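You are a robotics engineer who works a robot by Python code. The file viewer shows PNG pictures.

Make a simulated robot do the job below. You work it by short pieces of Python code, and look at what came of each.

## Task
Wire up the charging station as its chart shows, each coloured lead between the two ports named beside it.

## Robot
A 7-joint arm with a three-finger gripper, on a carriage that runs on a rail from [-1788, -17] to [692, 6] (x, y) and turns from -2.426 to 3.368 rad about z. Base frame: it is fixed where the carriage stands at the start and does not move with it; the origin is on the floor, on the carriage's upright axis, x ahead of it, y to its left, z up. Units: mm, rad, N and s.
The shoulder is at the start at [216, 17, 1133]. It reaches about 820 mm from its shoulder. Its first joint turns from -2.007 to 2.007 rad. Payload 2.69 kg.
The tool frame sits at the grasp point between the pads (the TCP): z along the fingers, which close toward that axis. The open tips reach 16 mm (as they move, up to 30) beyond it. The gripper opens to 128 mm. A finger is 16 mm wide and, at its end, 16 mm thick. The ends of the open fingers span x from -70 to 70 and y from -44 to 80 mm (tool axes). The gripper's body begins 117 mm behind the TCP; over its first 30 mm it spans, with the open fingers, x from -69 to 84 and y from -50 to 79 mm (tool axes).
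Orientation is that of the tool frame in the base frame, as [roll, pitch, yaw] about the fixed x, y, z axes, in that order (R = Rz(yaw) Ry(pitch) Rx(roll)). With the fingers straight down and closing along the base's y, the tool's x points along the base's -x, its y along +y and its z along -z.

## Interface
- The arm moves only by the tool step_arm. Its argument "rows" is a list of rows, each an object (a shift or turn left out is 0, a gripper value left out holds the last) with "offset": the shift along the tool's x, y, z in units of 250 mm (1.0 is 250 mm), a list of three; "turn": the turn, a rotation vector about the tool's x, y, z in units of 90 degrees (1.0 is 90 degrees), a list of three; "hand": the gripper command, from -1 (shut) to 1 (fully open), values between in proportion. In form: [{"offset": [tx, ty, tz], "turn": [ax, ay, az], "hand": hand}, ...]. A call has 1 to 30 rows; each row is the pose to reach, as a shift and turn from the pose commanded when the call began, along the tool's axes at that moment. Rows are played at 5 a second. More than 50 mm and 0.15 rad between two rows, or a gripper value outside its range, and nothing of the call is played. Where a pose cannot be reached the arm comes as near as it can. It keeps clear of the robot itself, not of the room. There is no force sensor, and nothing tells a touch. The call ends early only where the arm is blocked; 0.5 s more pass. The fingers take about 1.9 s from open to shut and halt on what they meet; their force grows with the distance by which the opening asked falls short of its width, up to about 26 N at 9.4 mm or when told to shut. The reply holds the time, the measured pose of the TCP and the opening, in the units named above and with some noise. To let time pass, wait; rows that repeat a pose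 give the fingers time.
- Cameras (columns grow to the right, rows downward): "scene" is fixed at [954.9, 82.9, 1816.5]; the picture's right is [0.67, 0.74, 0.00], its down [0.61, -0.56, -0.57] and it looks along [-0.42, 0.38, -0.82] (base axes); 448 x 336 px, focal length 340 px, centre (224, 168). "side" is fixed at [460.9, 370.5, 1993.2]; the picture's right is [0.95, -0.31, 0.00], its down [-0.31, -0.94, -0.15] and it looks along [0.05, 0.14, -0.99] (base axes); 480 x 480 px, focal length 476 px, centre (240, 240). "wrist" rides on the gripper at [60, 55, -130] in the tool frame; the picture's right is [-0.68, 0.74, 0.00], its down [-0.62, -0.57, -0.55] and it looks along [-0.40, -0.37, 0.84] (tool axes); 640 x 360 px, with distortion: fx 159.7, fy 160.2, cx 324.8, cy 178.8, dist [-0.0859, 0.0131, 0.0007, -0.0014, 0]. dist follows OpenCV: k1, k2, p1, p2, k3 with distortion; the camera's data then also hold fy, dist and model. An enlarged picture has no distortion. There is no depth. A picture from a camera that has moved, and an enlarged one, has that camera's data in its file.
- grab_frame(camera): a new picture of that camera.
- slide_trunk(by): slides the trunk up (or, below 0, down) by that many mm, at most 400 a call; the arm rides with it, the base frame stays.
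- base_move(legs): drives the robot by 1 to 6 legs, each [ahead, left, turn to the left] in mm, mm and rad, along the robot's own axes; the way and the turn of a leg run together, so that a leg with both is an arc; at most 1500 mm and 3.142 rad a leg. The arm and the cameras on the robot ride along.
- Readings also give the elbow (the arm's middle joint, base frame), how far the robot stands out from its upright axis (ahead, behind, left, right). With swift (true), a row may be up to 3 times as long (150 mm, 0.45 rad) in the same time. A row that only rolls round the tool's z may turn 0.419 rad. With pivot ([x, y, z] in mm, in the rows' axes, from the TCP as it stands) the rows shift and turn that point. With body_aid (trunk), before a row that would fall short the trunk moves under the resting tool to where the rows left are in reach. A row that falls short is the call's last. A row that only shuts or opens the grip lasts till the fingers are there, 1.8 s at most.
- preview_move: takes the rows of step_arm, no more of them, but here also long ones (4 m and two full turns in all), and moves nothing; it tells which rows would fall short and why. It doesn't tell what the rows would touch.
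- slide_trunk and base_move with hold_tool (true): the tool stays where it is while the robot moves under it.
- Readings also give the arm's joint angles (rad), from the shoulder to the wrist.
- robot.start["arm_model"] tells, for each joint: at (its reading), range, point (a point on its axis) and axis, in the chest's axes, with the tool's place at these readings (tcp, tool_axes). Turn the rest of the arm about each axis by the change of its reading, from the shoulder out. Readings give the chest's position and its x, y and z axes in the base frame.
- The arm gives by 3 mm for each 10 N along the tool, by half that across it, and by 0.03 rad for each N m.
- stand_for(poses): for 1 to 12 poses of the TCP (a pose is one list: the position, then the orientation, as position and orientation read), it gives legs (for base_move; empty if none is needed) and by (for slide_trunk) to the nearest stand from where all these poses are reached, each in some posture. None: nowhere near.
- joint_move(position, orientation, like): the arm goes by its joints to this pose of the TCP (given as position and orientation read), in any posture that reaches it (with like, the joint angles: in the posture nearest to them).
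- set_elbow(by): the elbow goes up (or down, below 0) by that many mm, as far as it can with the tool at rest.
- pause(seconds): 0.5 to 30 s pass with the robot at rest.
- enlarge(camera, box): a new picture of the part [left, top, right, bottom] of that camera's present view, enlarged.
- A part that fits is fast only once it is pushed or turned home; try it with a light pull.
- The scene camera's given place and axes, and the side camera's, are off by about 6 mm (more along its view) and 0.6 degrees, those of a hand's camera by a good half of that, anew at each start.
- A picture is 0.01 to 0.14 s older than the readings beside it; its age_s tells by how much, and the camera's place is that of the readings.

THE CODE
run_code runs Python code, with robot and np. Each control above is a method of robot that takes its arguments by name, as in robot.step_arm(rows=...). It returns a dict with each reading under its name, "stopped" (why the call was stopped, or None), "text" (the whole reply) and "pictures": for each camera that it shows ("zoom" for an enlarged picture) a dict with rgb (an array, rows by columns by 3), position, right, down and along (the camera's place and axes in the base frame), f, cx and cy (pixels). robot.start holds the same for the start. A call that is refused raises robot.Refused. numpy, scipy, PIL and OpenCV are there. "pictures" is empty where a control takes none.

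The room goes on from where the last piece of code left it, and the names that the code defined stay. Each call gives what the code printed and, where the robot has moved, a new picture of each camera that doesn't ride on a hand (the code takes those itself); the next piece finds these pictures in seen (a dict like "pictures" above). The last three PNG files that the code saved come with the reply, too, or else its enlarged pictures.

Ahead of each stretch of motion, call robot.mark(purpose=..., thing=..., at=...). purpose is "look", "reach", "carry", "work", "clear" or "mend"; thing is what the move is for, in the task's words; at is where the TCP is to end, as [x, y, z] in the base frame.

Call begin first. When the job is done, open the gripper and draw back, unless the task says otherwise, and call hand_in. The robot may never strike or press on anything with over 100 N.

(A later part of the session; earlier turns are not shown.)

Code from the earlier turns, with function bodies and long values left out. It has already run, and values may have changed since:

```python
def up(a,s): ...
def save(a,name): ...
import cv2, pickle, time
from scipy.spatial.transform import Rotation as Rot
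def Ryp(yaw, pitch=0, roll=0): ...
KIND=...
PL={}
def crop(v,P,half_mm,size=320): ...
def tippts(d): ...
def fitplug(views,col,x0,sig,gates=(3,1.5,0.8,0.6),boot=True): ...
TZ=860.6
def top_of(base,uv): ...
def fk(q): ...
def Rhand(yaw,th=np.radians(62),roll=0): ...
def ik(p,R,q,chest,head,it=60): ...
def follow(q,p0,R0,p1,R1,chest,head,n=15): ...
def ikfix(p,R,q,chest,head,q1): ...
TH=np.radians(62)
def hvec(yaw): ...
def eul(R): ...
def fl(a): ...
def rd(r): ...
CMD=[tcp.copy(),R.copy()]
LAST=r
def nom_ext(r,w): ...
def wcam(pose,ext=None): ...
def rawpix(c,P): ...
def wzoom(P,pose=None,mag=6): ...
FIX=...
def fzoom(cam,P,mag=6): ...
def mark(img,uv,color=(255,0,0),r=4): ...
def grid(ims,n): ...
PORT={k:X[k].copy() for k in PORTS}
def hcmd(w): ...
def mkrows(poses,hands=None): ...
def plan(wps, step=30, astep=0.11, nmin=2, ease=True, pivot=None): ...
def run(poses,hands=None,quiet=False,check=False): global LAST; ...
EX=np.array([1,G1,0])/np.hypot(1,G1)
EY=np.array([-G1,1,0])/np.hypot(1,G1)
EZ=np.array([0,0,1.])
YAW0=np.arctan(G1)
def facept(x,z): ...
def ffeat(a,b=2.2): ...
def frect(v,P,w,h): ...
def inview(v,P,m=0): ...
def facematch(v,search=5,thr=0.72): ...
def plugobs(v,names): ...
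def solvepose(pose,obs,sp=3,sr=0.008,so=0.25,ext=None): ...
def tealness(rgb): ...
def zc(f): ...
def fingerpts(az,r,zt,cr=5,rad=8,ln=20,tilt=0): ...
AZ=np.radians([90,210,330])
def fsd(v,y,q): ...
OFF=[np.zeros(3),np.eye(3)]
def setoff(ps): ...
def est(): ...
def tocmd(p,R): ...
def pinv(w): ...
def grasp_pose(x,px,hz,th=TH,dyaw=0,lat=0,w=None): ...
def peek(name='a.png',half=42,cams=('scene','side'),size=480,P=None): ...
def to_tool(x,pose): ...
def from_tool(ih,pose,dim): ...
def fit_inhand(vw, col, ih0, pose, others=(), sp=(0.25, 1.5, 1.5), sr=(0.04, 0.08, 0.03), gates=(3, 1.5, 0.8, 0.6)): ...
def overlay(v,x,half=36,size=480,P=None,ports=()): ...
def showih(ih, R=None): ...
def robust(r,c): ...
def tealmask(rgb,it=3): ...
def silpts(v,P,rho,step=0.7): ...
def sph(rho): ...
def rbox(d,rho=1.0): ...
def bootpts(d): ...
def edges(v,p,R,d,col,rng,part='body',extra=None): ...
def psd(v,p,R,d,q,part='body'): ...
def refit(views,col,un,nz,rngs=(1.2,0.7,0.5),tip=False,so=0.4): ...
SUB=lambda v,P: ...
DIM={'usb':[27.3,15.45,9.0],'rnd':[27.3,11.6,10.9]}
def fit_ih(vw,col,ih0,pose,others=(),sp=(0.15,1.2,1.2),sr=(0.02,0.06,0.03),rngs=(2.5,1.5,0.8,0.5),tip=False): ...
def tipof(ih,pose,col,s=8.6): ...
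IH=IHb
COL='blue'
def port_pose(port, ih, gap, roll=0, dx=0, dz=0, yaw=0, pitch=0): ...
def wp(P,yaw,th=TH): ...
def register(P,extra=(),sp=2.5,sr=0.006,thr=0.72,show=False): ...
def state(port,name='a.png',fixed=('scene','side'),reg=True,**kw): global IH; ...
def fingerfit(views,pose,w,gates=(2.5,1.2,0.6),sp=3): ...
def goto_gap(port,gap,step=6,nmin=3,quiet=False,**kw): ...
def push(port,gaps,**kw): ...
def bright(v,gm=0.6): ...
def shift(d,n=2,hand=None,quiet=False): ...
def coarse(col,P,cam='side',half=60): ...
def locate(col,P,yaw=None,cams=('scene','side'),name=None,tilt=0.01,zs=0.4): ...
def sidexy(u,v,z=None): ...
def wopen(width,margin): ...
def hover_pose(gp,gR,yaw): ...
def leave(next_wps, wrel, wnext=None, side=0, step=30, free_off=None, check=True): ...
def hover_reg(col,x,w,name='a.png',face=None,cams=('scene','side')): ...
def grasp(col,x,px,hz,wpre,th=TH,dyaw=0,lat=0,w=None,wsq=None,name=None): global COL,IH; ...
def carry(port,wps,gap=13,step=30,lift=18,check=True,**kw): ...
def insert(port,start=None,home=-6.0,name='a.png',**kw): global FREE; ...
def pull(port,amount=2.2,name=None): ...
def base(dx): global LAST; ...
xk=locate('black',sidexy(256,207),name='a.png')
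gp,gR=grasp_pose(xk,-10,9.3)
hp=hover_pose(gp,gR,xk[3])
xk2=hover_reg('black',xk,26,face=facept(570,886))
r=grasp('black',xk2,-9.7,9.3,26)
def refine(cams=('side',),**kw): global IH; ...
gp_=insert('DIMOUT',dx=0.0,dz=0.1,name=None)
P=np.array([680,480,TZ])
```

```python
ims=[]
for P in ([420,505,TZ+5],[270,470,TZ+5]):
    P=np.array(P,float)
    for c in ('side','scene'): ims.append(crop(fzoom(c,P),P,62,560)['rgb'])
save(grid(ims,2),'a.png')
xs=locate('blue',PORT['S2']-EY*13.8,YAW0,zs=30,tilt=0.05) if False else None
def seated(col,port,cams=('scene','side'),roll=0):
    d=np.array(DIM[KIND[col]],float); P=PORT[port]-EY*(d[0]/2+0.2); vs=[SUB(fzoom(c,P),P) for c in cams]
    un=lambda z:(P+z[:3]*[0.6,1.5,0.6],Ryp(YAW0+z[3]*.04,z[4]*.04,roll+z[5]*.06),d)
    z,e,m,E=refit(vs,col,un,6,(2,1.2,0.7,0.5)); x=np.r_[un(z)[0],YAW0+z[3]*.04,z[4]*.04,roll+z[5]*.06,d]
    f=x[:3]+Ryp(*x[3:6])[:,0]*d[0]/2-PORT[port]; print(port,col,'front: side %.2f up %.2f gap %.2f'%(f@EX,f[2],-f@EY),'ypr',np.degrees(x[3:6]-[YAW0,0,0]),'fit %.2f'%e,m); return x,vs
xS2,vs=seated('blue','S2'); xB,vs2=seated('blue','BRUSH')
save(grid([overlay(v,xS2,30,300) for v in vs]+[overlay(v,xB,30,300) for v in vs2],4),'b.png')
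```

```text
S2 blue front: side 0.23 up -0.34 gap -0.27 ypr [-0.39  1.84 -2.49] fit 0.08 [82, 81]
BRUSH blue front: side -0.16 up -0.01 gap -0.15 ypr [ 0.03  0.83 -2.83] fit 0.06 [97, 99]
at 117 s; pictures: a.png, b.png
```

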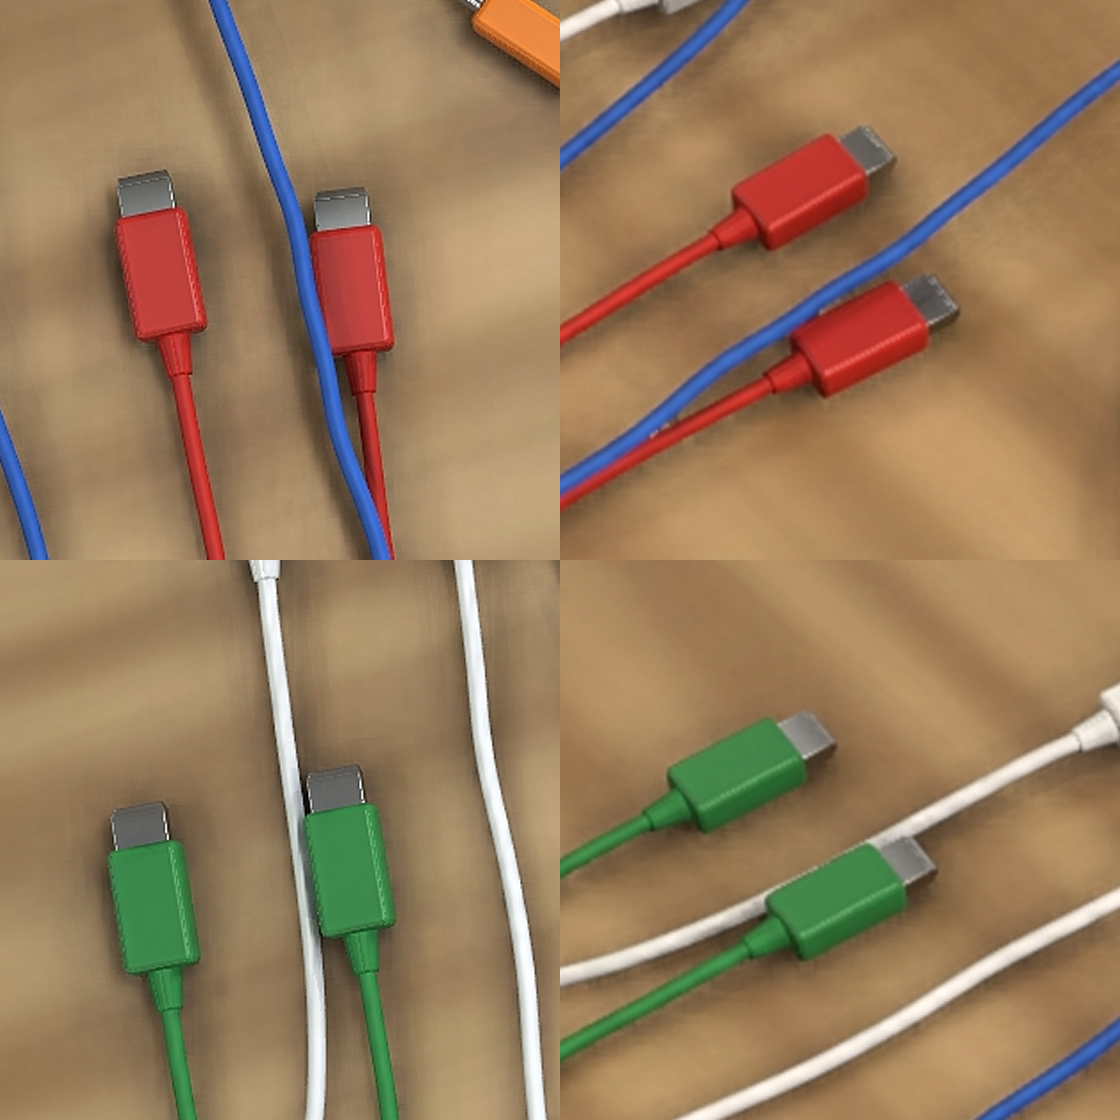

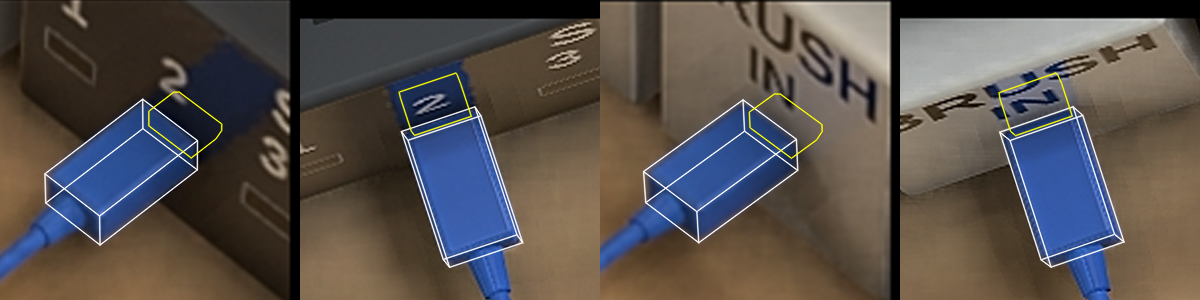

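```python
from scipy.optimize import fsolve
def closest(c,a,cr,bc,bh,brho=0.5):
    # finger: axis a, virtual sphere centre c, radius 8, end corner radius cr; box centre bc, half sizes bh
    hb=np.array(bh)-brho; p=c.copy()
    for _ in range(400):
        q=np.clip(p-bc,-hb,hb)+bc; d=q-c; t=d@a; r=d-t*a; n=np.linalg.norm(r); r=r*min(1,(8-cr)/max(n,1e-9)); p2=c+a*np.clip(t,-25,8-cr)+r
        if np.linalg.norm(p2-p)<1e-6: break
        p=p2
    v=q-p; n=np.linalg.norm(v); return n-cr-brho,q-v/n*brho,v/n
def pinch(psi,px,hz,cr,dim=DIM['usb'],th=TH,rollh=0,nb=(27.8,DIM['usb']),give=0.45):
    # plug along +y on the table at the origin, neighbour on its right (+x); psi<0 turns the hand so that the right finger is further back
    R=Rhand(psi,th,0); R=Rot.from_rotvec(hvec(psi)*rollh).as_matrix()@R; a=R[:,2]; bh=np.array([dim[1],dim[0],dim[2]])/2; bc=np.array([0,0,bh[2]])
    def cs_(s,lat): m=np.array([lat,px,hz]); return m-R[:,0]*s/2,m+R[:,0]*s/2   # right, left
    f=lambda u:[closest(c,a,cr,bc,bh)[0]+give for c in cs_(*u)]
    s,lat=fsolve(f,[33,0]); cR,cL=cs_(s,lat); _,pR,nR=closest(cR,a,cr,bc,bh); _,pL,nL=closest(cL,a,cr,bc,bh)
    l=(pL-pR)/np.linalg.norm(pL-pR); nd=nb[1]
    clr=closest(cR,a,cr,np.array([nb[0],0,bh[2]]),np.array([nd[1],nd[0],nd[2]])/2)[0]
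    T=np.array([lat,px,hz])+R[:,1]*s*0.866; front=T[1]+(8-cr)*(a[1]+np.sqrt(1-a[1]**2))+cr
    return dict(s=s,lat=lat,aR=np.degrees(np.arccos(l@nR)),aL=np.degrees(np.arccos(-l@nL)),clr=clr,thumb=dim[0]/2-front,pR=pR,pL=pL,nR=nR)
for cr in (3,7.99):
  print('corner radius',cr)
  for psi in (0,-15,-20,-25):
    for px in ((-10,) if psi==0 else (-13,-15,-17,-19)):
        o=pinch(np.radians(psi),px,10,cr); print(psi,px,'s %.1f lat %.1f  angles R %.0f L %.0f  clear %.1f thumb %.1f'%(o['s'],o['lat'],o['aR'],o['aL'],o['clr'],o['thumb']),o['pR'],o['pL'],o['nR'])
```

```text
corner radius 3
0 -10 s 30.5 lat -0.0  angles R 0 L 0  clear -3.2 thumb 1.5 [ 7.72 -7.18  8.5 ] [-7.72 -7.18  8.5 ] [-1.  0. -0.]
-15 -13 s 31.9 lat -0.9  angles R 13 L 26  clear -3.0 thumb 4.3 [  7.71 -13.27   8.52] [-7.72 -5.61  8.2 ] [-0.97  0.24 -0.04]
-15 -15 s 31.3 lat -1.2  angles R 5 L 20  clear -1.2 thumb 6.5 [  7.71 -13.28   7.9 ] [-7.72 -7.68  8.2 ] [-0.97  0.26  0.  ]
-15 -17 s 30.5 lat -1.6  angles R 24 L 13  clear 0.7 thumb 8.8 [  7.62 -13.45   8.48] [-7.72 -9.79  8.2 ] [-0.8  0.6  0. ]
-15 -19 s 26.4 lat -3.5  angles R 84 L 6  clear 4.2 thumb 12.4 [  6.3  -13.62   8.67] [ -7.72 -12.32   8.2 ] [ 0.    0.94 -0.35]
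-20 -13 s 32.3 lat -1.4  angles R 9 L 29  clear -1.3 thumb 4.4 [  7.69 -13.32   8.5 ] [-7.72 -4.64  8.4 ] [-0.94  0.34 -0.  ]
-20 -15 s 31.6 lat -1.7  angles R 3 L 23  clear 0.5 thumb 6.6 [  7.68 -13.36   7.84] [-7.72 -6.76  8.4 ] [-0.9   0.43  0.  ]
-20 -17 s 30.0 lat -2.5  angles R 43 L 17  clear 2.6 thumb 9.3 [  7.48 -13.58   8.55] [-7.72 -9.04  8.4 ] [-0.51  0.85 -0.1 ]
-20 -19 s 21.4 lat -6.5  angles R 83 L 7  clear 9.0 thumb 14.5 [  1.09 -13.63   8.66] [ -7.72 -12.51   8.4 ] [ 0.    0.95 -0.31]
-25 -13 s 32.8 lat -1.9  angles R 7 L 32  clear 0.5 thumb 4.6 [  7.68 -13.36   8.02] [-7.72 -3.71  8.51] [-0.91  0.42  0.  ]
-25 -15 s 31.6 lat -2.4  angles R 18 L 26  clear 2.3 thumb 7.0 [  7.59 -13.5    8.35] [-7.72 -5.96  8.51] [-0.72  0.69  0.  ]
-25 -17 s 27.7 lat -4.2  angles R 72 L 19  clear 5.4 thumb 10.5 [  6.36 -13.63   8.64] [-7.72 -8.79  8.51] [ 0.    0.96 -0.27]
-25 -19 s 18.2 lat -8.5  angles R 81 L 9  clear 12.5 thumb 15.9 [ -2.22 -13.63   8.64] [ -7.72 -12.79   8.51] [ 0.    0.96 -0.27]
corner radius 7.99
0 -10 s 30.3 lat -0.0  angles R 11 L 11  clear -2.9 thumb 3.3 [ 7.72 -9.99  8.59] [-7.72 -9.99  8.59] [-0.98  0.   -0.19]
-15 -13 s 30.3 lat -0.5  angles R 17 L 19  clear -0.9 thumb 6.7 [  7.66 -13.38   8.59] [-7.72 -9.07  8.59] [-0.86  0.47 -0.19]
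-15 -15 s 28.9 lat -1.2  angles R 38 L 14  clear 1.2 thumb 9.3 [  7.57 -13.5    8.59] [ -7.72 -11.25   8.59] [-0.69  0.69 -0.19]
-15 -17 s 26.4 lat -2.4  angles R 66 L 12  clear 4.1 thumb 12.3 [  7.42 -13.6    8.59] [ -7.72 -13.18   8.59] [-0.39  0.9  -0.19]
-15 -19 s 15.9 lat -6.5  angles R 88 L 32  clear 12.5 thumb 18.4 [  1.22 -13.64   8.59] [ -7.66 -13.39   8.59] [ 0.    0.98 -0.19]
-20 -13 s 30.3 lat -0.9  angles R 22 L 23  clear 0.4 thumb 7.1 [  7.6  -13.46   8.59] [-7.72 -7.81  8.59] [-0.76  0.62 -0.19]
-20 -15 s 28.3 lat -1.8  angles R 46 L 17  clear 2.9 thumb 9.8 [  7.49 -13.57   8.59] [ -7.72 -10.16   8.59] [-0.53  0.83 -0.19]
-20 -17 s 23.8 lat -4.0  angles R 87 L 11  clear 7.1 thumb 13.6 [  7.18 -13.64   8.59] [ -7.72 -12.93   8.59] [ 0.    0.98 -0.19]
-20 -19 s 12.1 lat -8.5  angles R 87 L 33  clear 16.3 thumb 20.0 [ -2.84 -13.64   8.59] [ -7.66 -13.39   8.59] [ 0.    0.98 -0.19]
-25 -13 s 30.1 lat -1.5  angles R 29 L 26  clear 2.1 thumb 7.6 [  7.53 -13.54   8.59] [-7.72 -6.64  8.59] [-0.61  0.77 -0.19]
-25 -15 s 27.2 lat -2.8  angles R 58 L 19  clear 5.0 thumb 10.6 [  7.36 -13.62   8.59] [-7.72 -9.26  8.59] [-0.28  0.94 -0.19]
-25 -17 s 19.2 lat -6.4  angles R 86 L 11  clear 11.5 thumb 15.6 [  2.28 -13.64   8.59] [ -7.72 -12.93   8.59] [ 0.    0.98 -0.19]
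-25 -19 s 9.8 lat -9.7  angles R 84 L 36  clear 18.6 thumb 21.0 [ -5.33 -13.64   8.59] [ -7.66 -13.39   8.59] [ 0.    0.98 -0.19]
at 117 s; pictures: none, as the robot has not moved
```

```python
xr=locate('red',PL['redL'][:3],PL['redL'][3]); xr[4:6]=0
SK=dict(px=-13.8,dyaw=np.radians(-24),lat=1.9,w=17.2)
gp,gR=grasp_pose(xr,SK['px'],9.5,TH,SK['dyaw'],SK['lat'],SK['w']); hp=hover_pose(gp,gR,xr[3]+SK['dyaw'])
OFF[0]=np.array([-1,-1.5,0.5]); OFF[1]=Rot.from_rotvec([-0.002,0.003,0.002]).as_matrix()
robot.mark(purpose='reach',thing='red lead, first plug',at=fl(gp))
p,R=tocmd(*hp)
r=leave([(p+[347,3,50],R)],26,27)
if r:
    base(-347)
    ps=plan([tocmd(*hp)],step=15); run(ps,check=True)
    xr2=hover_reg('red',xr,LAST['grip_width'],face=facept(400,886))
```

```text
red at [395.38 514.52 864.92] ypr [-6.78  0.01 -0.12] fit 0.07 [99, 94]
t 122.3 err [-0.47  1.53  0.11] mrad [ 3. -3.  1.] w 25.8 q [-0.072, -1.471, 0.789, 2.391, 0.876, -1.325, 1.962]
base [17.9 -0.2  0. ] read-pred [0.83 2.13 0.41] t 124.7
preview: every row is in reach
t 126.0 err [-0.17  2.43 -0.59] mrad [ 3. -2.  4.] w 25.8 q [-0.03, -1.513, 0.993, 2.286, 0.894, -1.431, 2.051]
reg 26 of 26 shift [ 0.73  0.66 -1.4 ] OFF [-0.27 -0.84 -0.9 ] [3. 3. 7.] med 0.24 sd [0.32 0.66 0.88]
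fingers [-0.62  0.83  0.05] [119, 191]
plug by wrist - by fixed [ 0.34  0.15 -0.  ] yaw 0.02 fit 0.03 [56]
OFF [-0.89 -0.02 -0.85]
at 126 s; pictures: scene, side, a.png
```

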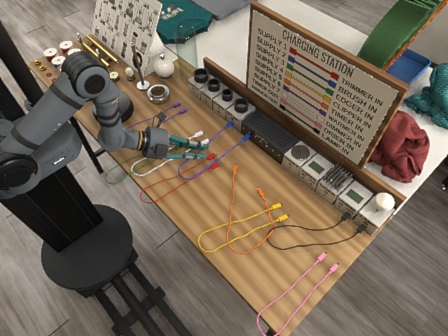

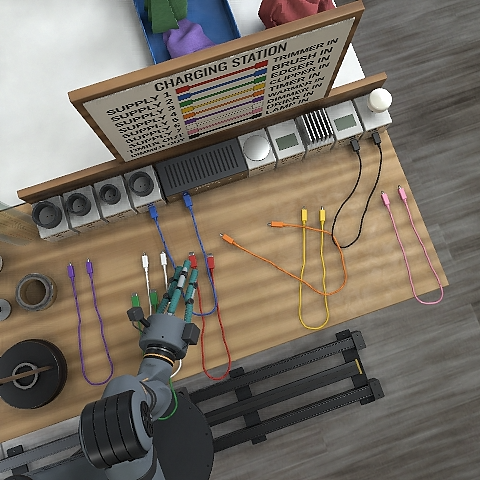

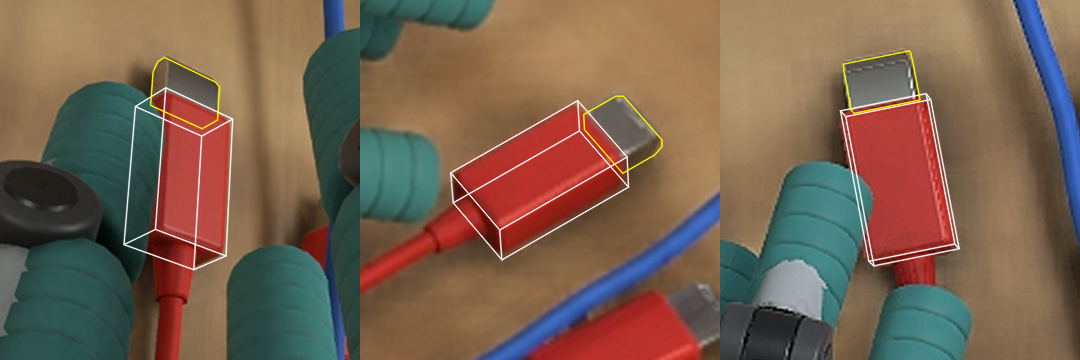

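```python
def clearance(ih,w,side,nd=DIM['usb'],pitch=27.8):
    # gaps with the plug home: finger to the neighbour (side +1: on the right), third finger to the panel
    Rp=Ryp(0); R=Rp@ih[1].T; p=-R@ih[0]; r=w/2+8; out=[]
    for az in AZ[1:]:
        c=p+R@[r*np.cos(az),r*np.sin(az),22]; out.append(closest(c,R[:,2],3,np.array([side*pitch,0,0]),np.array([nd[1],nd[0],nd[2]])/2)[0])
    th=p+fingerpts(AZ[0],r,30,3,8)@R.T; return round(min(out),2),round(13.65-th[:,1].max(),2)
r=grasp('red',xr2,SK['px'],9.5,26,TH,SK['dyaw'],SK['lat'],SK['w'])
IH,er,m=fit_ih(wzoom(est()[0]+est()[1]@IH[0],est()),COL,IH,est(),sp=(1,1,1),sr=(0.03,0.06,0.12)); print(showih(IH),er,m,clearance(IH,r['grip_width'],1))
e=est(); xx=from_tool(IH,e,DIM['usb']); save(grid([overlay(v,xx,32,440) for v in [wzoom(xx[:3],e)]+[fzoom(c,xx[:3]) for c in FIX]],3),'a.png')
```

```text
t 127.6 err [-1.78  1.31  0.36] mrad [ 7. -1. -1.] w 20.7 q [-0.031, -1.464, 1.073, 2.203, 0.857, -1.429, 2.044]
expected width 21.1
inhand rel PIN [-2.88 12.21 -4.81] ypr [18.96  7.64  1.  ] fit 0.06 [57]
inhand rel PIN [-2.91 12.47 -4.87] ypr [16.49  4.99  2.01] 0.04683167306218459 [57] (np.float64(-2.34), np.float64(1.64))
at 129 s; pictures: scene, side, a.png
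```

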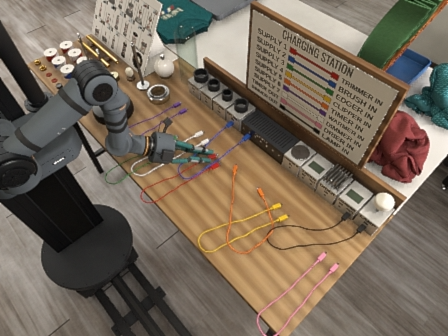

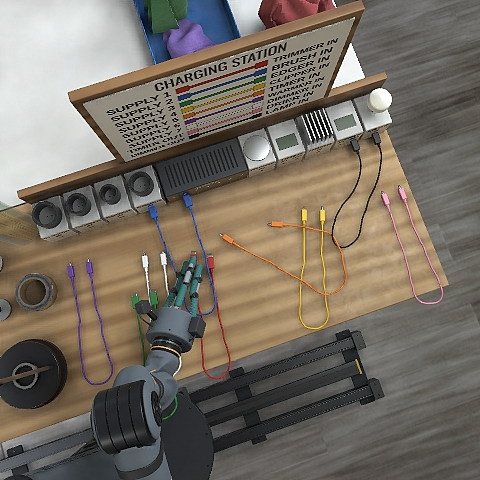

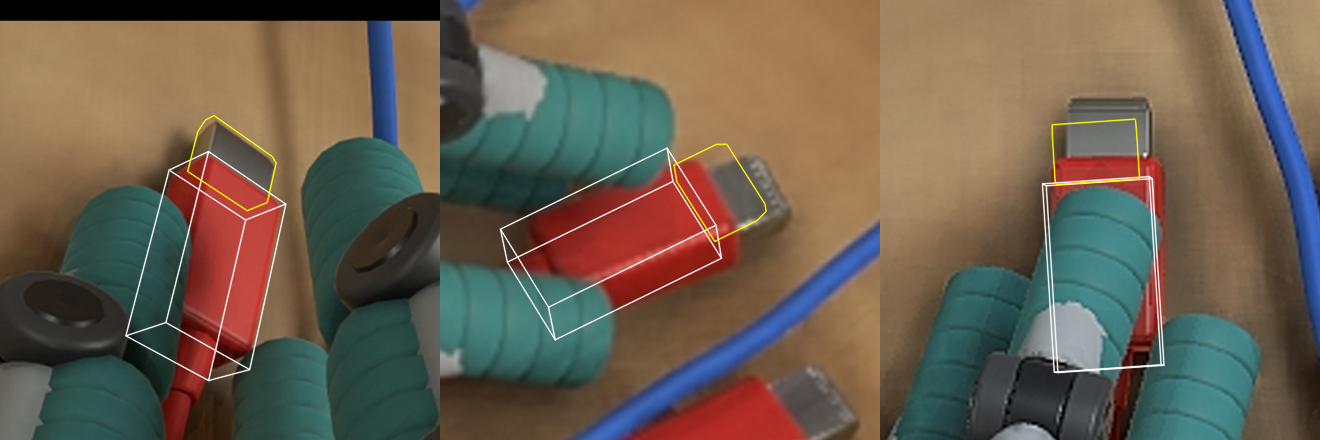

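```python
def fullfit(w,name='a.png',cams=('scene','side'),x0=None,ff=True):
    global IH
    e=est(); P=e[0]+e[1]@IH[0]; fv=[fzoom(c,P) for c in cams]
    if ff:
        y,m=fingerfit(fv,e,w); e=[e[0]+y,e[1]]; setoff(e); print('fingers',y,m)
    vw=wzoom(P,e); x=from_tool(IH,e,DIM[KIND[COL]]) if x0 is None else x0; vs=[SUB(v,P) for v in [vw]+fv]
    x=fitplug(vs,COL,x,[3,3,3,.15,.1,.05,.01,.01,.01],gates=(4,2.5,1.5))[0]
    IH,er,m=fit_ih(vw,COL,to_tool(x,e),e,fv,sp=(1,1,1),sr=(0.05,0.08,0.08),rngs=(1.5,0.8,0.5)); xx=from_tool(IH,e,DIM[KIND[COL]])
    print(showih(IH),'fit %.2f'%er,m,'world',xx[:3],np.degrees(xx[3:6]))
    if name: save(grid([overlay(v,xx,32,440) for v in [vw]+fv],1+len(fv)),name)
    return xx
xx=fullfit(20.7,x0=np.r_[xr2[:3]+[1,2,0],np.radians(-16),0,0,DIM['usb']]); print(clearance(IH,20.7,1))
```

```text
fingers [-0.83  0.35  1.53] [103, 182]
inhand rel PIN [-2.22 15.82 -7.  ] ypr [12.85 -1.53 -2.19] fit 0.12 [64, 62, 52] world [397.71 516.51 865.15] [-17.9   -1.53  -2.19]
(np.float64(-0.85), np.float64(8.1))
at 133 s; pictures: a.png
```

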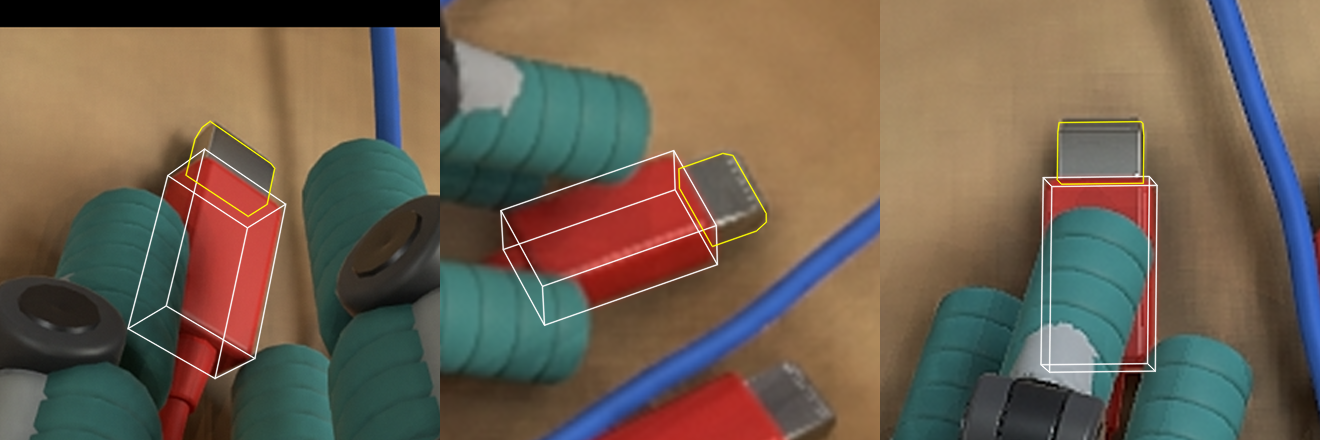

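```python
def contacts(ih,w,cr,side=1,nd=DIM['usb'],dim=DIM['usb']):
    Rp=Ryp(0); R=Rp@ih[1].T; p=-R@ih[0]; r=w/2+8; bh=np.array([dim[1],dim[0],dim[2]])/2
    for az,nm in zip(AZ[1:],'RL'):
        c=p+R@[r*np.cos(az),r*np.sin(az),22]; d,q,n=closest(c,R[:,2],cr+1.5,np.zeros(3),bh-1.5+1e-3,0.5) if False else closest(c,R[:,2],cr,np.zeros(3),bh,0.9)
        print('  cr',cr,nm,'centre',c,'dist %.2f'%d,'at',q,'n',n,'to neighbour %.2f'%closest(c,R[:,2],cr,np.array([side*27.8,0,0]),np.array([nd[1],nd[0],nd[2]])/2,0.9)[0])
for cr in (0.5,3,7.99): contacts(IH,20.7,cr)
ihp=IH
xx=fullfit(20.7,name=None)
e=est(); P=e[0]+e[1]@[0,-8,24]
save(grid([bright(crop(v,P,24,500),0.7)['rgb'] for v in [wzoom(P,e)]+[fzoom(c,P) for c in FIX]],3),'a.png')
```

```text
cr 0.5 R centre [ 14.35 -19.71   5.77] dist -0.13 at [  7.71 -12.93   3.07] n [-0.98  0.2   0.  ] to neighbour -0.65
  cr 0.5 L centre [-16.61 -12.64   7.15] dist -0.30 at [-7.72 -7.62  3.7 ] n [ 0.99  0.   -0.11] to neighbour 27.47
  cr 3 R centre [ 14.35 -19.71   5.77] dist -0.05 at [  7.66 -13.09   3.63] n [-0.92  0.38 -0.04] to neighbour -0.63
  cr 3 L centre [-16.61 -12.64   7.15] dist 0.24 at [-7.71 -9.49  3.78] n [ 0.98  0.   -0.2 ] to neighbour 27.91
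  cr 7.99 R centre [ 14.35 -19.71   5.77] dist 1.57 at [  7.47 -13.35   3.79] n [-0.72  0.66 -0.21] to neighbour 0.95
  cr 7.99 L centre [-16.61 -12.64   7.15] dist 1.50 at [ -7.67 -12.63   3.91] n [ 0.94  0.   -0.34] to neighbour 28.85
fingers [ 0.09 -0.03  0.03] [105, 182]
inhand rel PIN [-2.24 15.79 -6.95] ypr [12.82 -1.32 -2.22] fit 0.11 [64, 60, 52] world [397.76 516.46 865.22] [-17.93  -1.32  -2.22]
at 138 s; pictures: a.png
```

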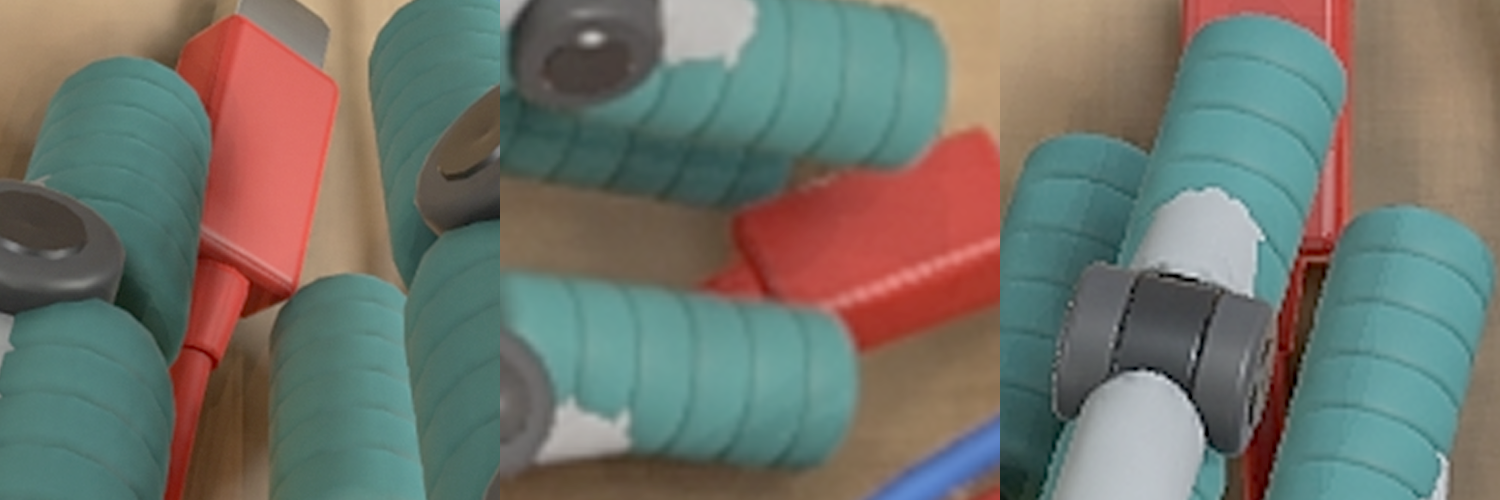

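```python
OFF[0]=OFF[0]+[0.3,-0.8,-0.7]
robot.mark(purpose='carry',thing='red lead, first plug, to SUPPLY 1',at=fl(port_pose('S1',IH,0)[0]))
KW=dict(yaw=np.radians(-1.5))
if carry('S1',[wp([396,560,905],-0.35)],gap=14,step=20,**KW):
    state('S1',name=None); xx=fullfit(LAST['grip_width'],ff=False); d=tipof(IH,est(),COL)-PORT['S1']; print('tip',d@EX,d[2],8.6-d@EY); contacts(IH,LAST['grip_width'],0.5)
```

```text
t 140.7 err [-1.05  2.63 -1.21] mrad [ 4. -1.  5.] w 20.3 q [-0.178, -1.08, 1.068, 1.848, 0.169, -1.019, 1.915]
reg 10 of 10 shift [-0.56  0.87 -0.38] OFF [-1.89  0.37 -0.37] [5. 3. 8.] med 0.13 sd [0.23 0.25 0.35]
inhand rel PIN [-2.22 15.5  -6.63] ypr [11.39 -1.92 -2.17] fit 0.05 [64]
tip-port: side -0.12 up -0.25; body gap 13.40; ypr [-2.84 -0.59  0.11]
inhand rel PIN [-2.21 15.41 -6.69] ypr [12.58 -0.22 -3.32] fit 0.10 [61, 50, 25] world [399.24 639.22 885.95] [-1.04  1.16 -1.07]
tip -0.5670517662929545 0.3610106194943228 13.474834688958179
code50:10: RuntimeWarning: invalid value encountered in divide
  v=q-p; n=np.linalg.norm(v); return n-cr-brho,q-v/n*brho,v/n
  cr 0.5 R centre [ 14.49 -19.01   5.73] dist -0.20 at [  7.71 -12.92   3.18] n [-0.98  0.19  0.  ] to neighbour -1.40
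  cr 0.5 L centre [-16.14 -12.16   7.53] dist -0.65 at [-7.72 -7.22  3.73] n [ 0.99  0.   -0.14] to neighbour 27.09
at 142 s; pictures: scene, side, a.png
```

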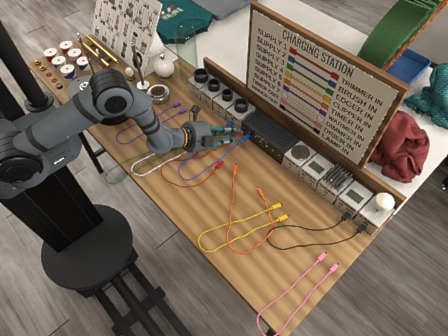

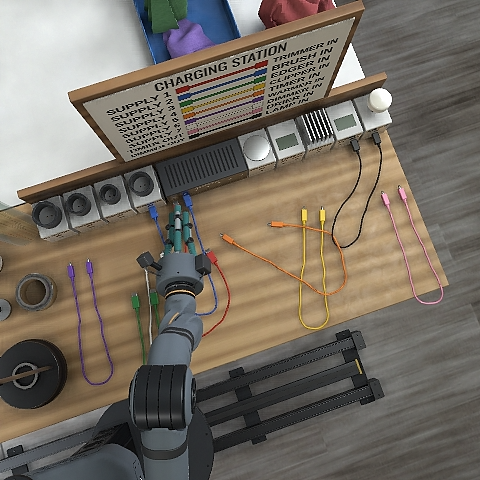

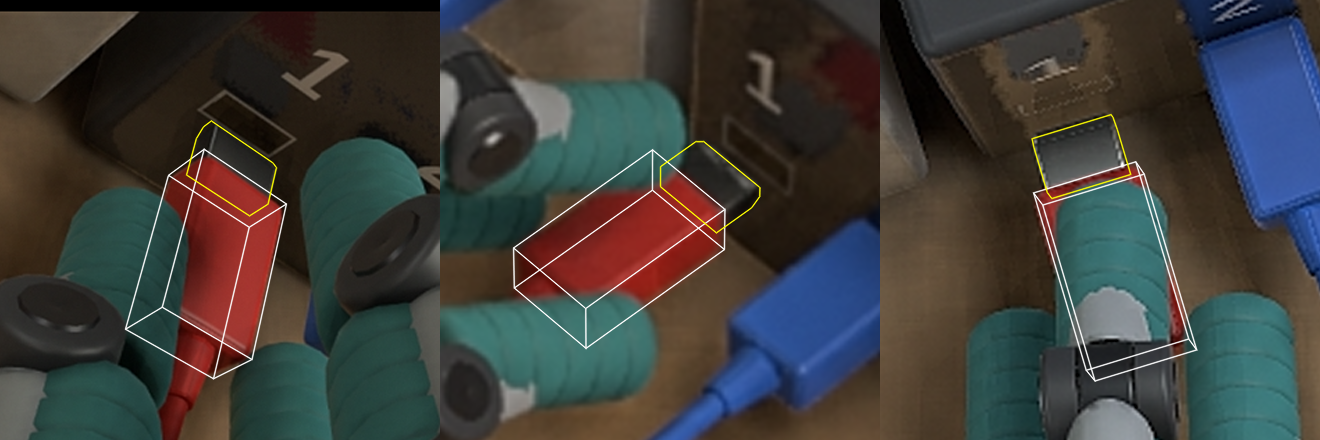

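```python
gp_=insert('S1',dx=-0.1,dz=0.25,yaw=np.radians(-1.8),name=None)
xx=fullfit(LAST['grip_width'],ff=False); d=tipof(IH,est(),COL)-PORT['S1']; print('tip',d@EX,d[2],8.6-d@EY); seated('blue','S2');
```

```text
t 143.8 err [-2.09 -0.14 -0.03] mrad [-3. -2.  8.] w 20.3 q [-0.206, -1.045, 1.052, 1.82, 0.122, -0.934, 1.916]
reg 8 of 8 shift [ 0.58 -3.41  0.86] OFF [-1.31 -3.04  0.49] [4. 2. 9.] med 0.06 sd [0.19 0.23 0.32]
inhand rel PIN [-2.21 15.22 -6.66] ypr [10.56 -3.23 -2.94] fit 0.05 [62]
tip-port: side 1.07 up -0.09; body gap 6.68; ypr [-3.58 -3.16  0.36]
t 146.1 err [-1.78 -3.74 -0.33] mrad [-6.  0.  5.] w 20.3 q [-0.225, -1.031, 1.058, 1.796, 0.119, -0.904, 1.908]
reg 7 of 7 shift [-0.34 -0.24 -0.55] OFF [-1.62 -5.99 -0.06] [3. 4. 7.] med 0.08 sd [0.2  0.25 0.32]
inhand rel PIN [-2.21 15.32 -6.19] ypr [10.51 -1.26 -2.41] fit 0.03 [63]
tip-port: side 0.89 up 0.52; body gap 0.54; ypr [-3.83 -1.26  0.95]
inhand rel PIN [-1.99 15.74 -6.73] ypr [11.29 -0.59 -3.63] fit 0.09 [63, 41, 9] world [400.01 652.57 886.49] [-2.42 -0.56 -0.27]
tip 0.894783284948042 0.23935880009116772 0.15885534400194068
S2 blue front: side 0.22 up -0.24 gap -0.10 ypr [-0.41  2.55 -3.49] fit 0.10 [75, 75]
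at 150 s; pictures: scene, side, a.png
```

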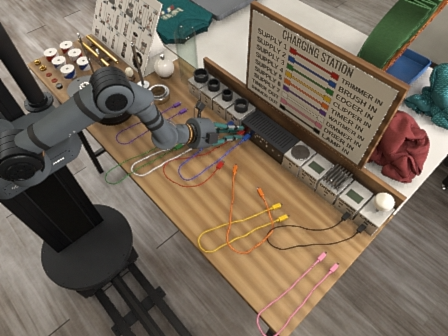

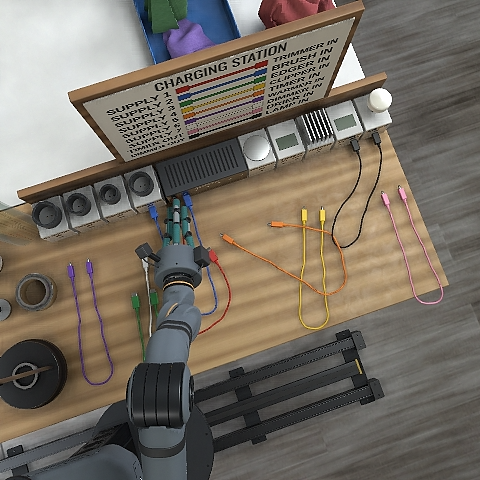

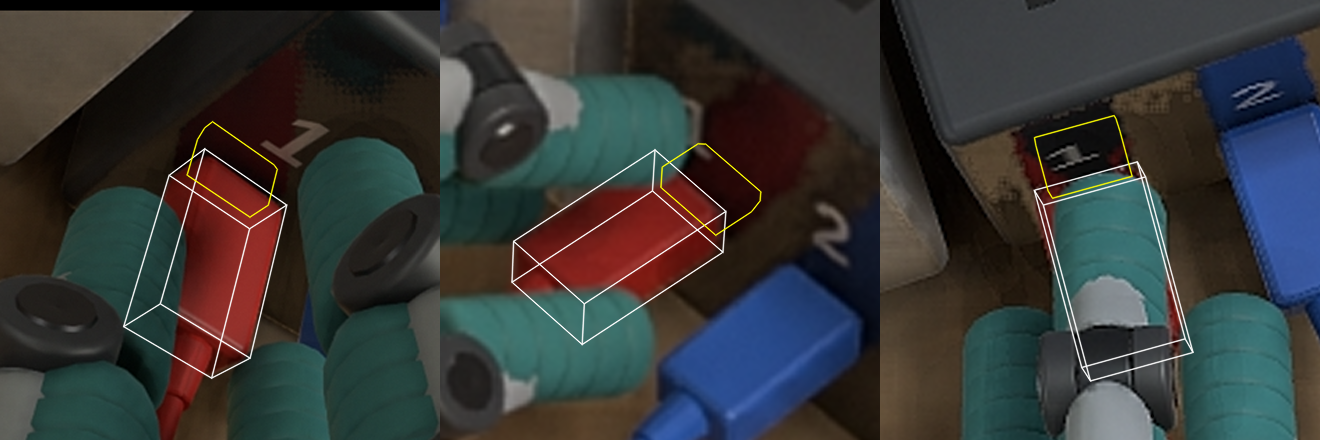

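```python
print('after pull',pull('S1',amount=1.8))
for psi in (-13,-16,-19):
    for px in (-14,-15,-16,-17,-18):
        o=pinch(np.radians(psi),px,10.8,0.6,give=0.3); print(psi,px,'s %.1f lat %.1f  angles R %.0f L %.0f  clear %.1f'%(o['s'],o['lat'],o['aR'],o['aL'],o['clr']),o['pR'],o['pL'],o['nR'])
ims=[]
for P in ([440,505,TZ+5],[270,470,TZ+5]):
    P=np.array(P,float)
    for c in ('side','scene'): ims.append(crop(fzoom(c,P),P,70,380)['rgb'])
save(grid(ims,4),'a.png')
```

```text
t 152.5 err [-1.98  4.41 -0.53] mrad [ 3. -3.  6.] w 20.3 q [-0.215, -1.044, 1.058, 1.806, 0.129, -0.929, 1.911]
reg 6 of 6 shift [-0.27 -0.27  0.21] OFF [-1.99  1.9   0.15] [3. 0. 9.] med 0.06 sd [0.24 0.35 0.39]
inhand rel PIN [-1.98 15.36 -6.49] ypr [10.48 -1.19 -3.08] fit 0.06 [63]
tip-port: side 0.87 up 0.49; body gap 0.81; ypr [-3.79 -1.16  0.08]
after pull 0.8066848942887619
-13 -14 s 32.1 lat -1.1  angles R 17 L 27  clear -1.1 [  7.71 -13.24   8.54] [-7.72 -5.31  8.03] [-0.98  0.18 -0.08]
-13 -15 s 31.9 lat -1.2  angles R 12 L 24  clear -1.1 [  7.71 -13.25   8.52] [-7.72 -6.33  8.03] [-0.98  0.21 -0.03]
-13 -16 s 31.7 lat -1.3  angles R 8 L 21  clear -0.6 [  7.71 -13.26   8.3 ] [-7.72 -7.36  8.03] [-0.97  0.22  0.  ]
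-13 -17 s 31.5 lat -1.4  angles R 5 L 18  clear 0.3 [  7.71 -13.26   7.77] [-7.72 -8.38  8.03] [-0.97  0.22  0.  ]
-13 -18 s 31.3 lat -1.5  angles R 3 L 14  clear 1.1 [  7.7  -13.29   7.53] [-7.72 -9.41  8.03] [-0.96  0.29  0.  ]
-16 -14 s 32.5 lat -1.4  angles R 15 L 29  clear -1.1 [  7.71 -13.27   8.53] [-7.72 -4.82  8.2 ] [-0.97  0.25 -0.06]
-16 -15 s 32.2 lat -1.5  angles R 10 L 26  clear -0.5 [  7.71 -13.29   8.5 ] [-7.72 -5.86  8.2 ] [-0.96  0.27 -0.01]
code50:16: RuntimeWarning: The iteration is not making good progress, as measured by the 
 improvement from the last ten iterations.
  s,lat=fsolve(f,[33,0]); cR,cL=cs_(s,lat); _,pR,nR=closest(cR,a,cr,bc,bh); _,pL,nL=closest(cL,a,cr,bc,bh)
-16 -16 s 31.9 lat -1.7  angles R 7 L 23  clear 0.4 [  7.71 -13.29   8.04] [-7.72 -6.9   8.2 ] [-0.96  0.28  0.  ]
-16 -17 s 31.6 lat -1.8  angles R 4 L 19  clear 1.3 [  7.71 -13.29   7.51] [-7.72 -7.94  8.2 ] [-0.96  0.28  0.  ]
-16 -18 s 31.2 lat -2.0  angles R 16 L 16  clear 2.2 [  7.65 -13.41   8.18] [-7.72 -8.99  8.2 ] [-0.85  0.52  0.  ]
-19 -14 s 32.8 lat -1.7  angles R 12 L 30  clear -0.3 [  7.7  -13.31   8.52] [-7.72 -4.34  8.37] [-0.95  0.31 -0.03]
-19 -15 s 32.4 lat -1.9  angles R 8 L 27  clear 0.6 [  7.7  -13.31   8.29] [-7.72 -5.39  8.37] [-0.95  0.33  0.  ]
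-19 -16 s 32.1 lat -2.1  angles R 5 L 24  clear 1.5 [  7.7  -13.31   7.76] [-7.72 -6.45  8.37] [-0.95  0.33  0.  ]
-19 -17 s 31.8 lat -2.2  angles R 4 L 21  clear 2.3 [  7.68 -13.35   7.56] [-7.72 -7.51  8.37] [-0.92  0.4   0.  ]
-19 -18 s 31.0 lat -2.6  angles R 45 L 18  clear 3.3 [  7.45 -13.58   8.59] [-7.72 -8.63  8.37] [-0.46  0.87 -0.19]
at 155 s; pictures: scene, side, a.png
```

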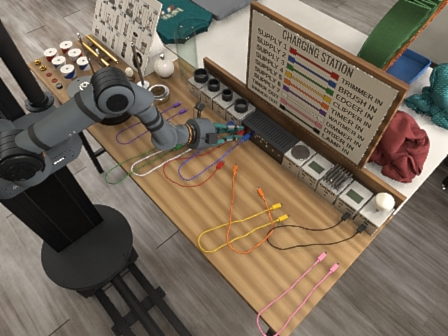

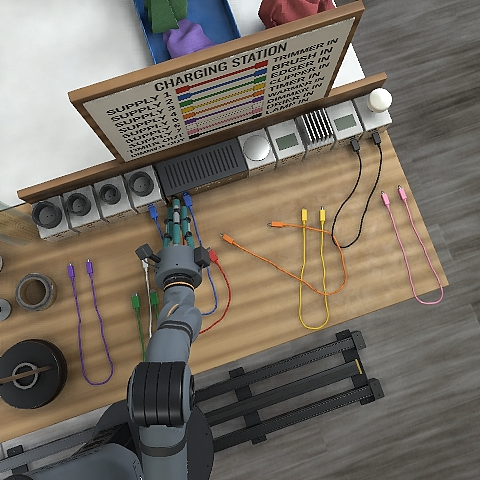

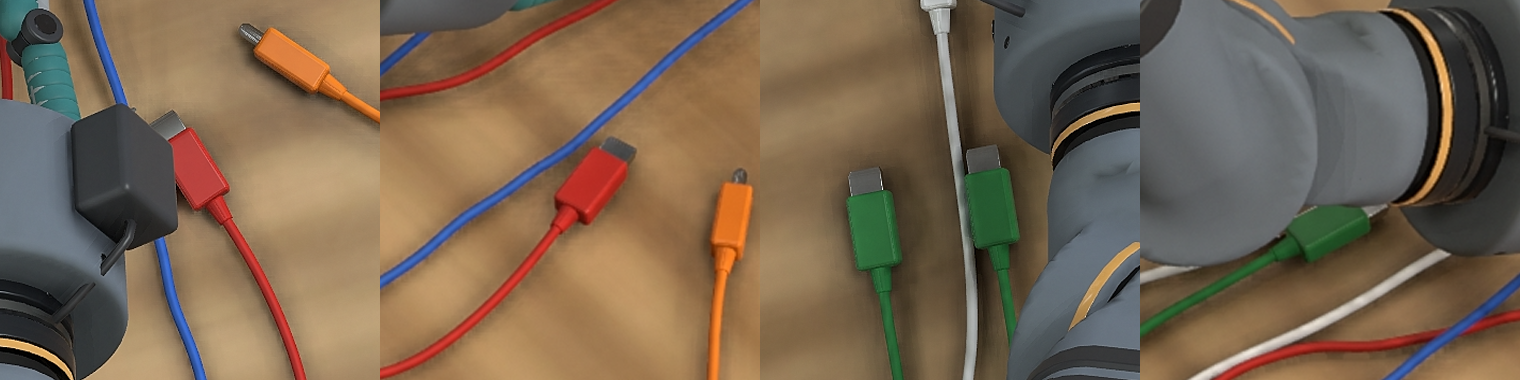

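```python
xg=locate('green',[239.3,464.7],PL['greenL'][3],cams=('side',),zs=0.05); xg[4:6]=0
SK=dict(px=-16.2,dyaw=np.radians(16),lat=-1.7,w=15.9)
gp,gR=grasp_pose(xg,SK['px'],10.4,TH,SK['dyaw'],SK['lat'],SK['w']); hp=hover_pose(gp,gR,xg[3]+SK['dyaw'])
OFF[0]=np.array([-1,-0.5,0.]); OFF[1]=Rot.from_rotvec([0.003,0.003,0.006]).as_matrix()
robot.mark(purpose='reach',thing='green lead, first plug',at=fl(gp))
r=leave([wp([330,530,940],-0.05),wp([245,445,918],0.14),tocmd(*hp)],24,27,side=-1.2)
if r:
    xg2=hover_reg('green',xg,LAST['grip_width'],face=facept(330,886)); xS1,vs=seated('red','S1'); save(grid([overlay(v,xS1,36,400) for v in vs],2),'b.png')
```

```text
green at [239.32 464.75 865.1 ] ypr [-7.63  0.08 -0.21] fit 0.08 [100]
t 161.3 err [-0.86 -1.13  0.34] mrad [ 9. -0.  3.] w 26.7 q [0.447, -1.81, 0.979, 2.368, 0.131, -1.522, 1.941]
reg 21 of 21 shift [ 3.5  -0.31  0.71] OFF [ 2.5  -0.81  0.71] [3. 2. 2.] med 0.14 sd [0.68 0.42 1.2 ]
fingers [-0.91  0.9  -1.07] [79, 179]
plug by wrist - by fixed [ 0.15 -0.17  0.  ] yaw 0.47 fit 0.08 [68]
OFF [ 1.59  0.08 -0.36]
S1 red front: side -0.06 up -0.15 gap -0.03 ypr [-3.58  0.35 -2.45] fit 0.09 [84, 94]
at 161 s; pictures: scene, side, a.png, b.png
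```

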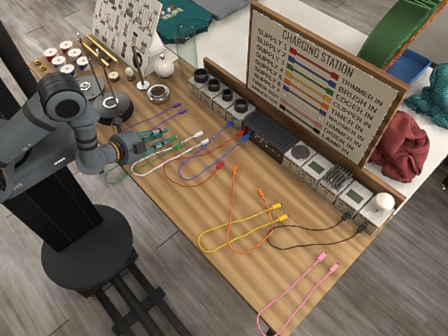

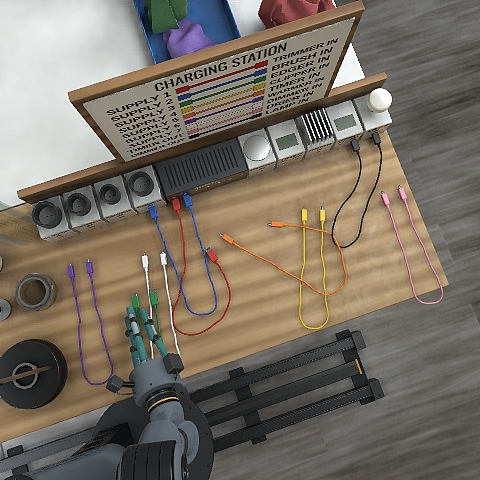

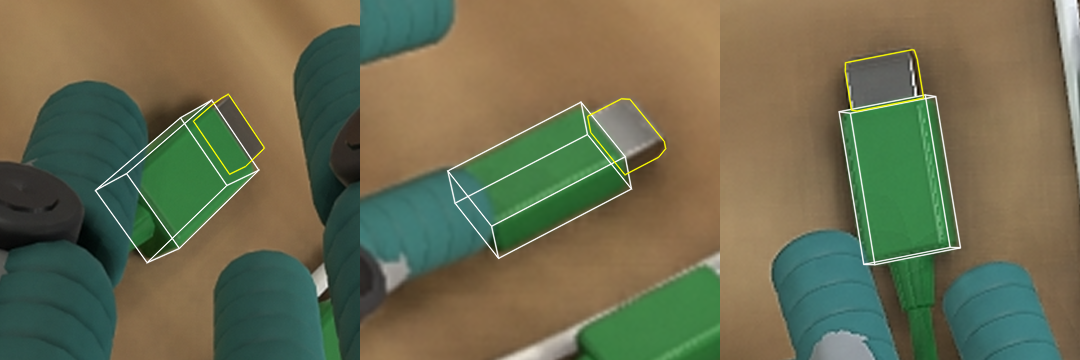

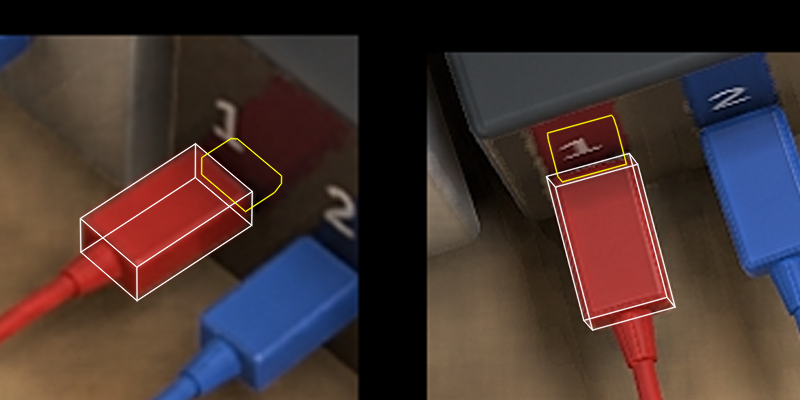

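```python
OFF[0]=OFF[0]+[-0.8,0,0.4]
gp,gR=grasp_pose(xg2,SK['px'],10.6,TH,SK['dyaw'],SK['lat'],SK['w']); h=hvec(xg2[3]+SK['dyaw'])
run(plan([tocmd(gp+EZ*12-h*2,gR),tocmd(gp+EZ*1.6,gR)],step=9)); time.sleep(0.4)
COL='green'; IH=to_tool(xg2,est()); want=to_tool(xg2,[gp+EZ*1.6,gR]); print('want',showih(want))
xx=fullfit(LAST['grip_width'],x0=xg2.copy())
```

```text
t 162.7 err [ 0.23  1.92 -0.62] mrad [6. 0. 1.] w 26.7 q [0.408, -1.763, 1.061, 2.278, 0.103, -1.506, 1.934]
want inhand rel PIN [ 2.83 15.94 -7.88] ypr [-16.  -0.   0.]
fingers [-0.54  0.   -1.49] [93, 151]
inhand rel PIN [ 2.97 16.08 -7.04] ypr [-15.92  -0.71  -0.14] fit 0.12 [77, 74, 63] world [239.05 464.73 864.45] [-7.08 -0.71 -0.14]
at 163 s; pictures: scene, side, a.png
```

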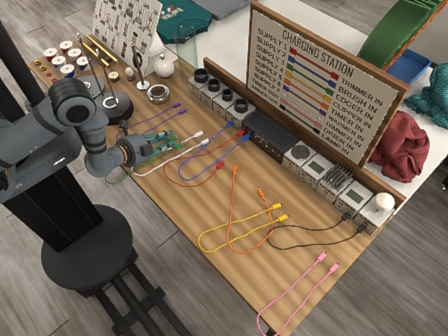

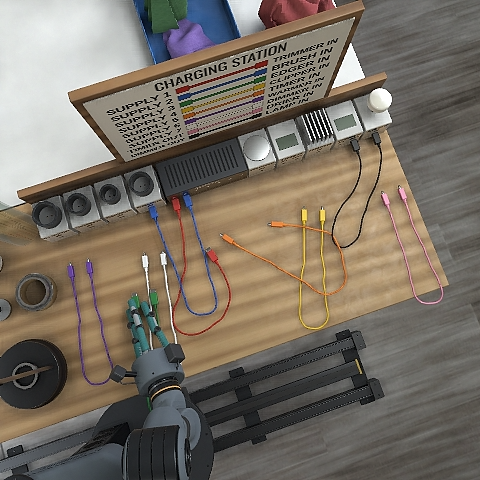

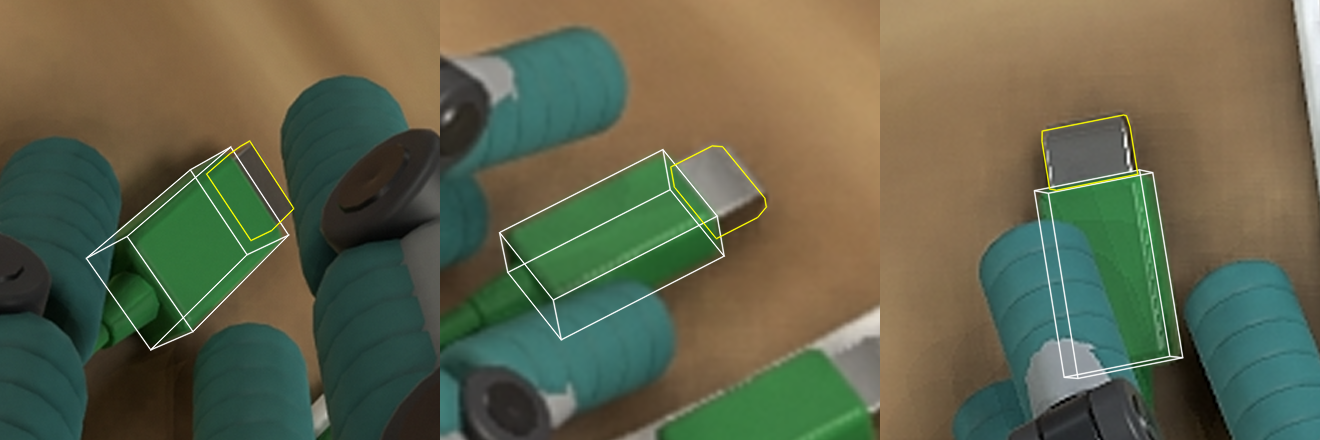

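```python
p=CMD[0]-EZ*1.0+h*0.4
r=run([(p,CMD[1].copy())]*2,[hcmd(10)]*2); time.sleep(0.3)
xx=fullfit(r['grip_width']); contacts(IH,r['grip_width'],0.6,side=-1)
```

```text
t 163.2 err [ 0.49  1.62 -1.62] mrad [7. 1. 1.] w 20.5 q [0.41, -1.763, 1.065, 2.274, 0.103, -1.508, 1.936]
fingers [ 0.45 -0.83  0.35] [86, 128]
inhand rel PIN [ 3.28 16.72 -5.75] ypr [-16.35  -0.92  -0.88] fit 0.07 [52, 72, 53] world [239.64 464.98 865.09] [-7.51 -0.92 -0.88]
  cr 0.6 R centre [ 16.83 -12.66   5.18] dist -0.54 at [ 7.72 -8.01  2.72] n [-1.  0.  0.] to neighbour 27.26
  cr 0.6 L centre [-13.5  -21.56   5.5 ] dist 0.02 at [ -7.69 -13.01   2.2 ] n [0.96 0.29 0.  ] to neighbour 1.40
at 165 s; pictures: scene, side, a.png
```

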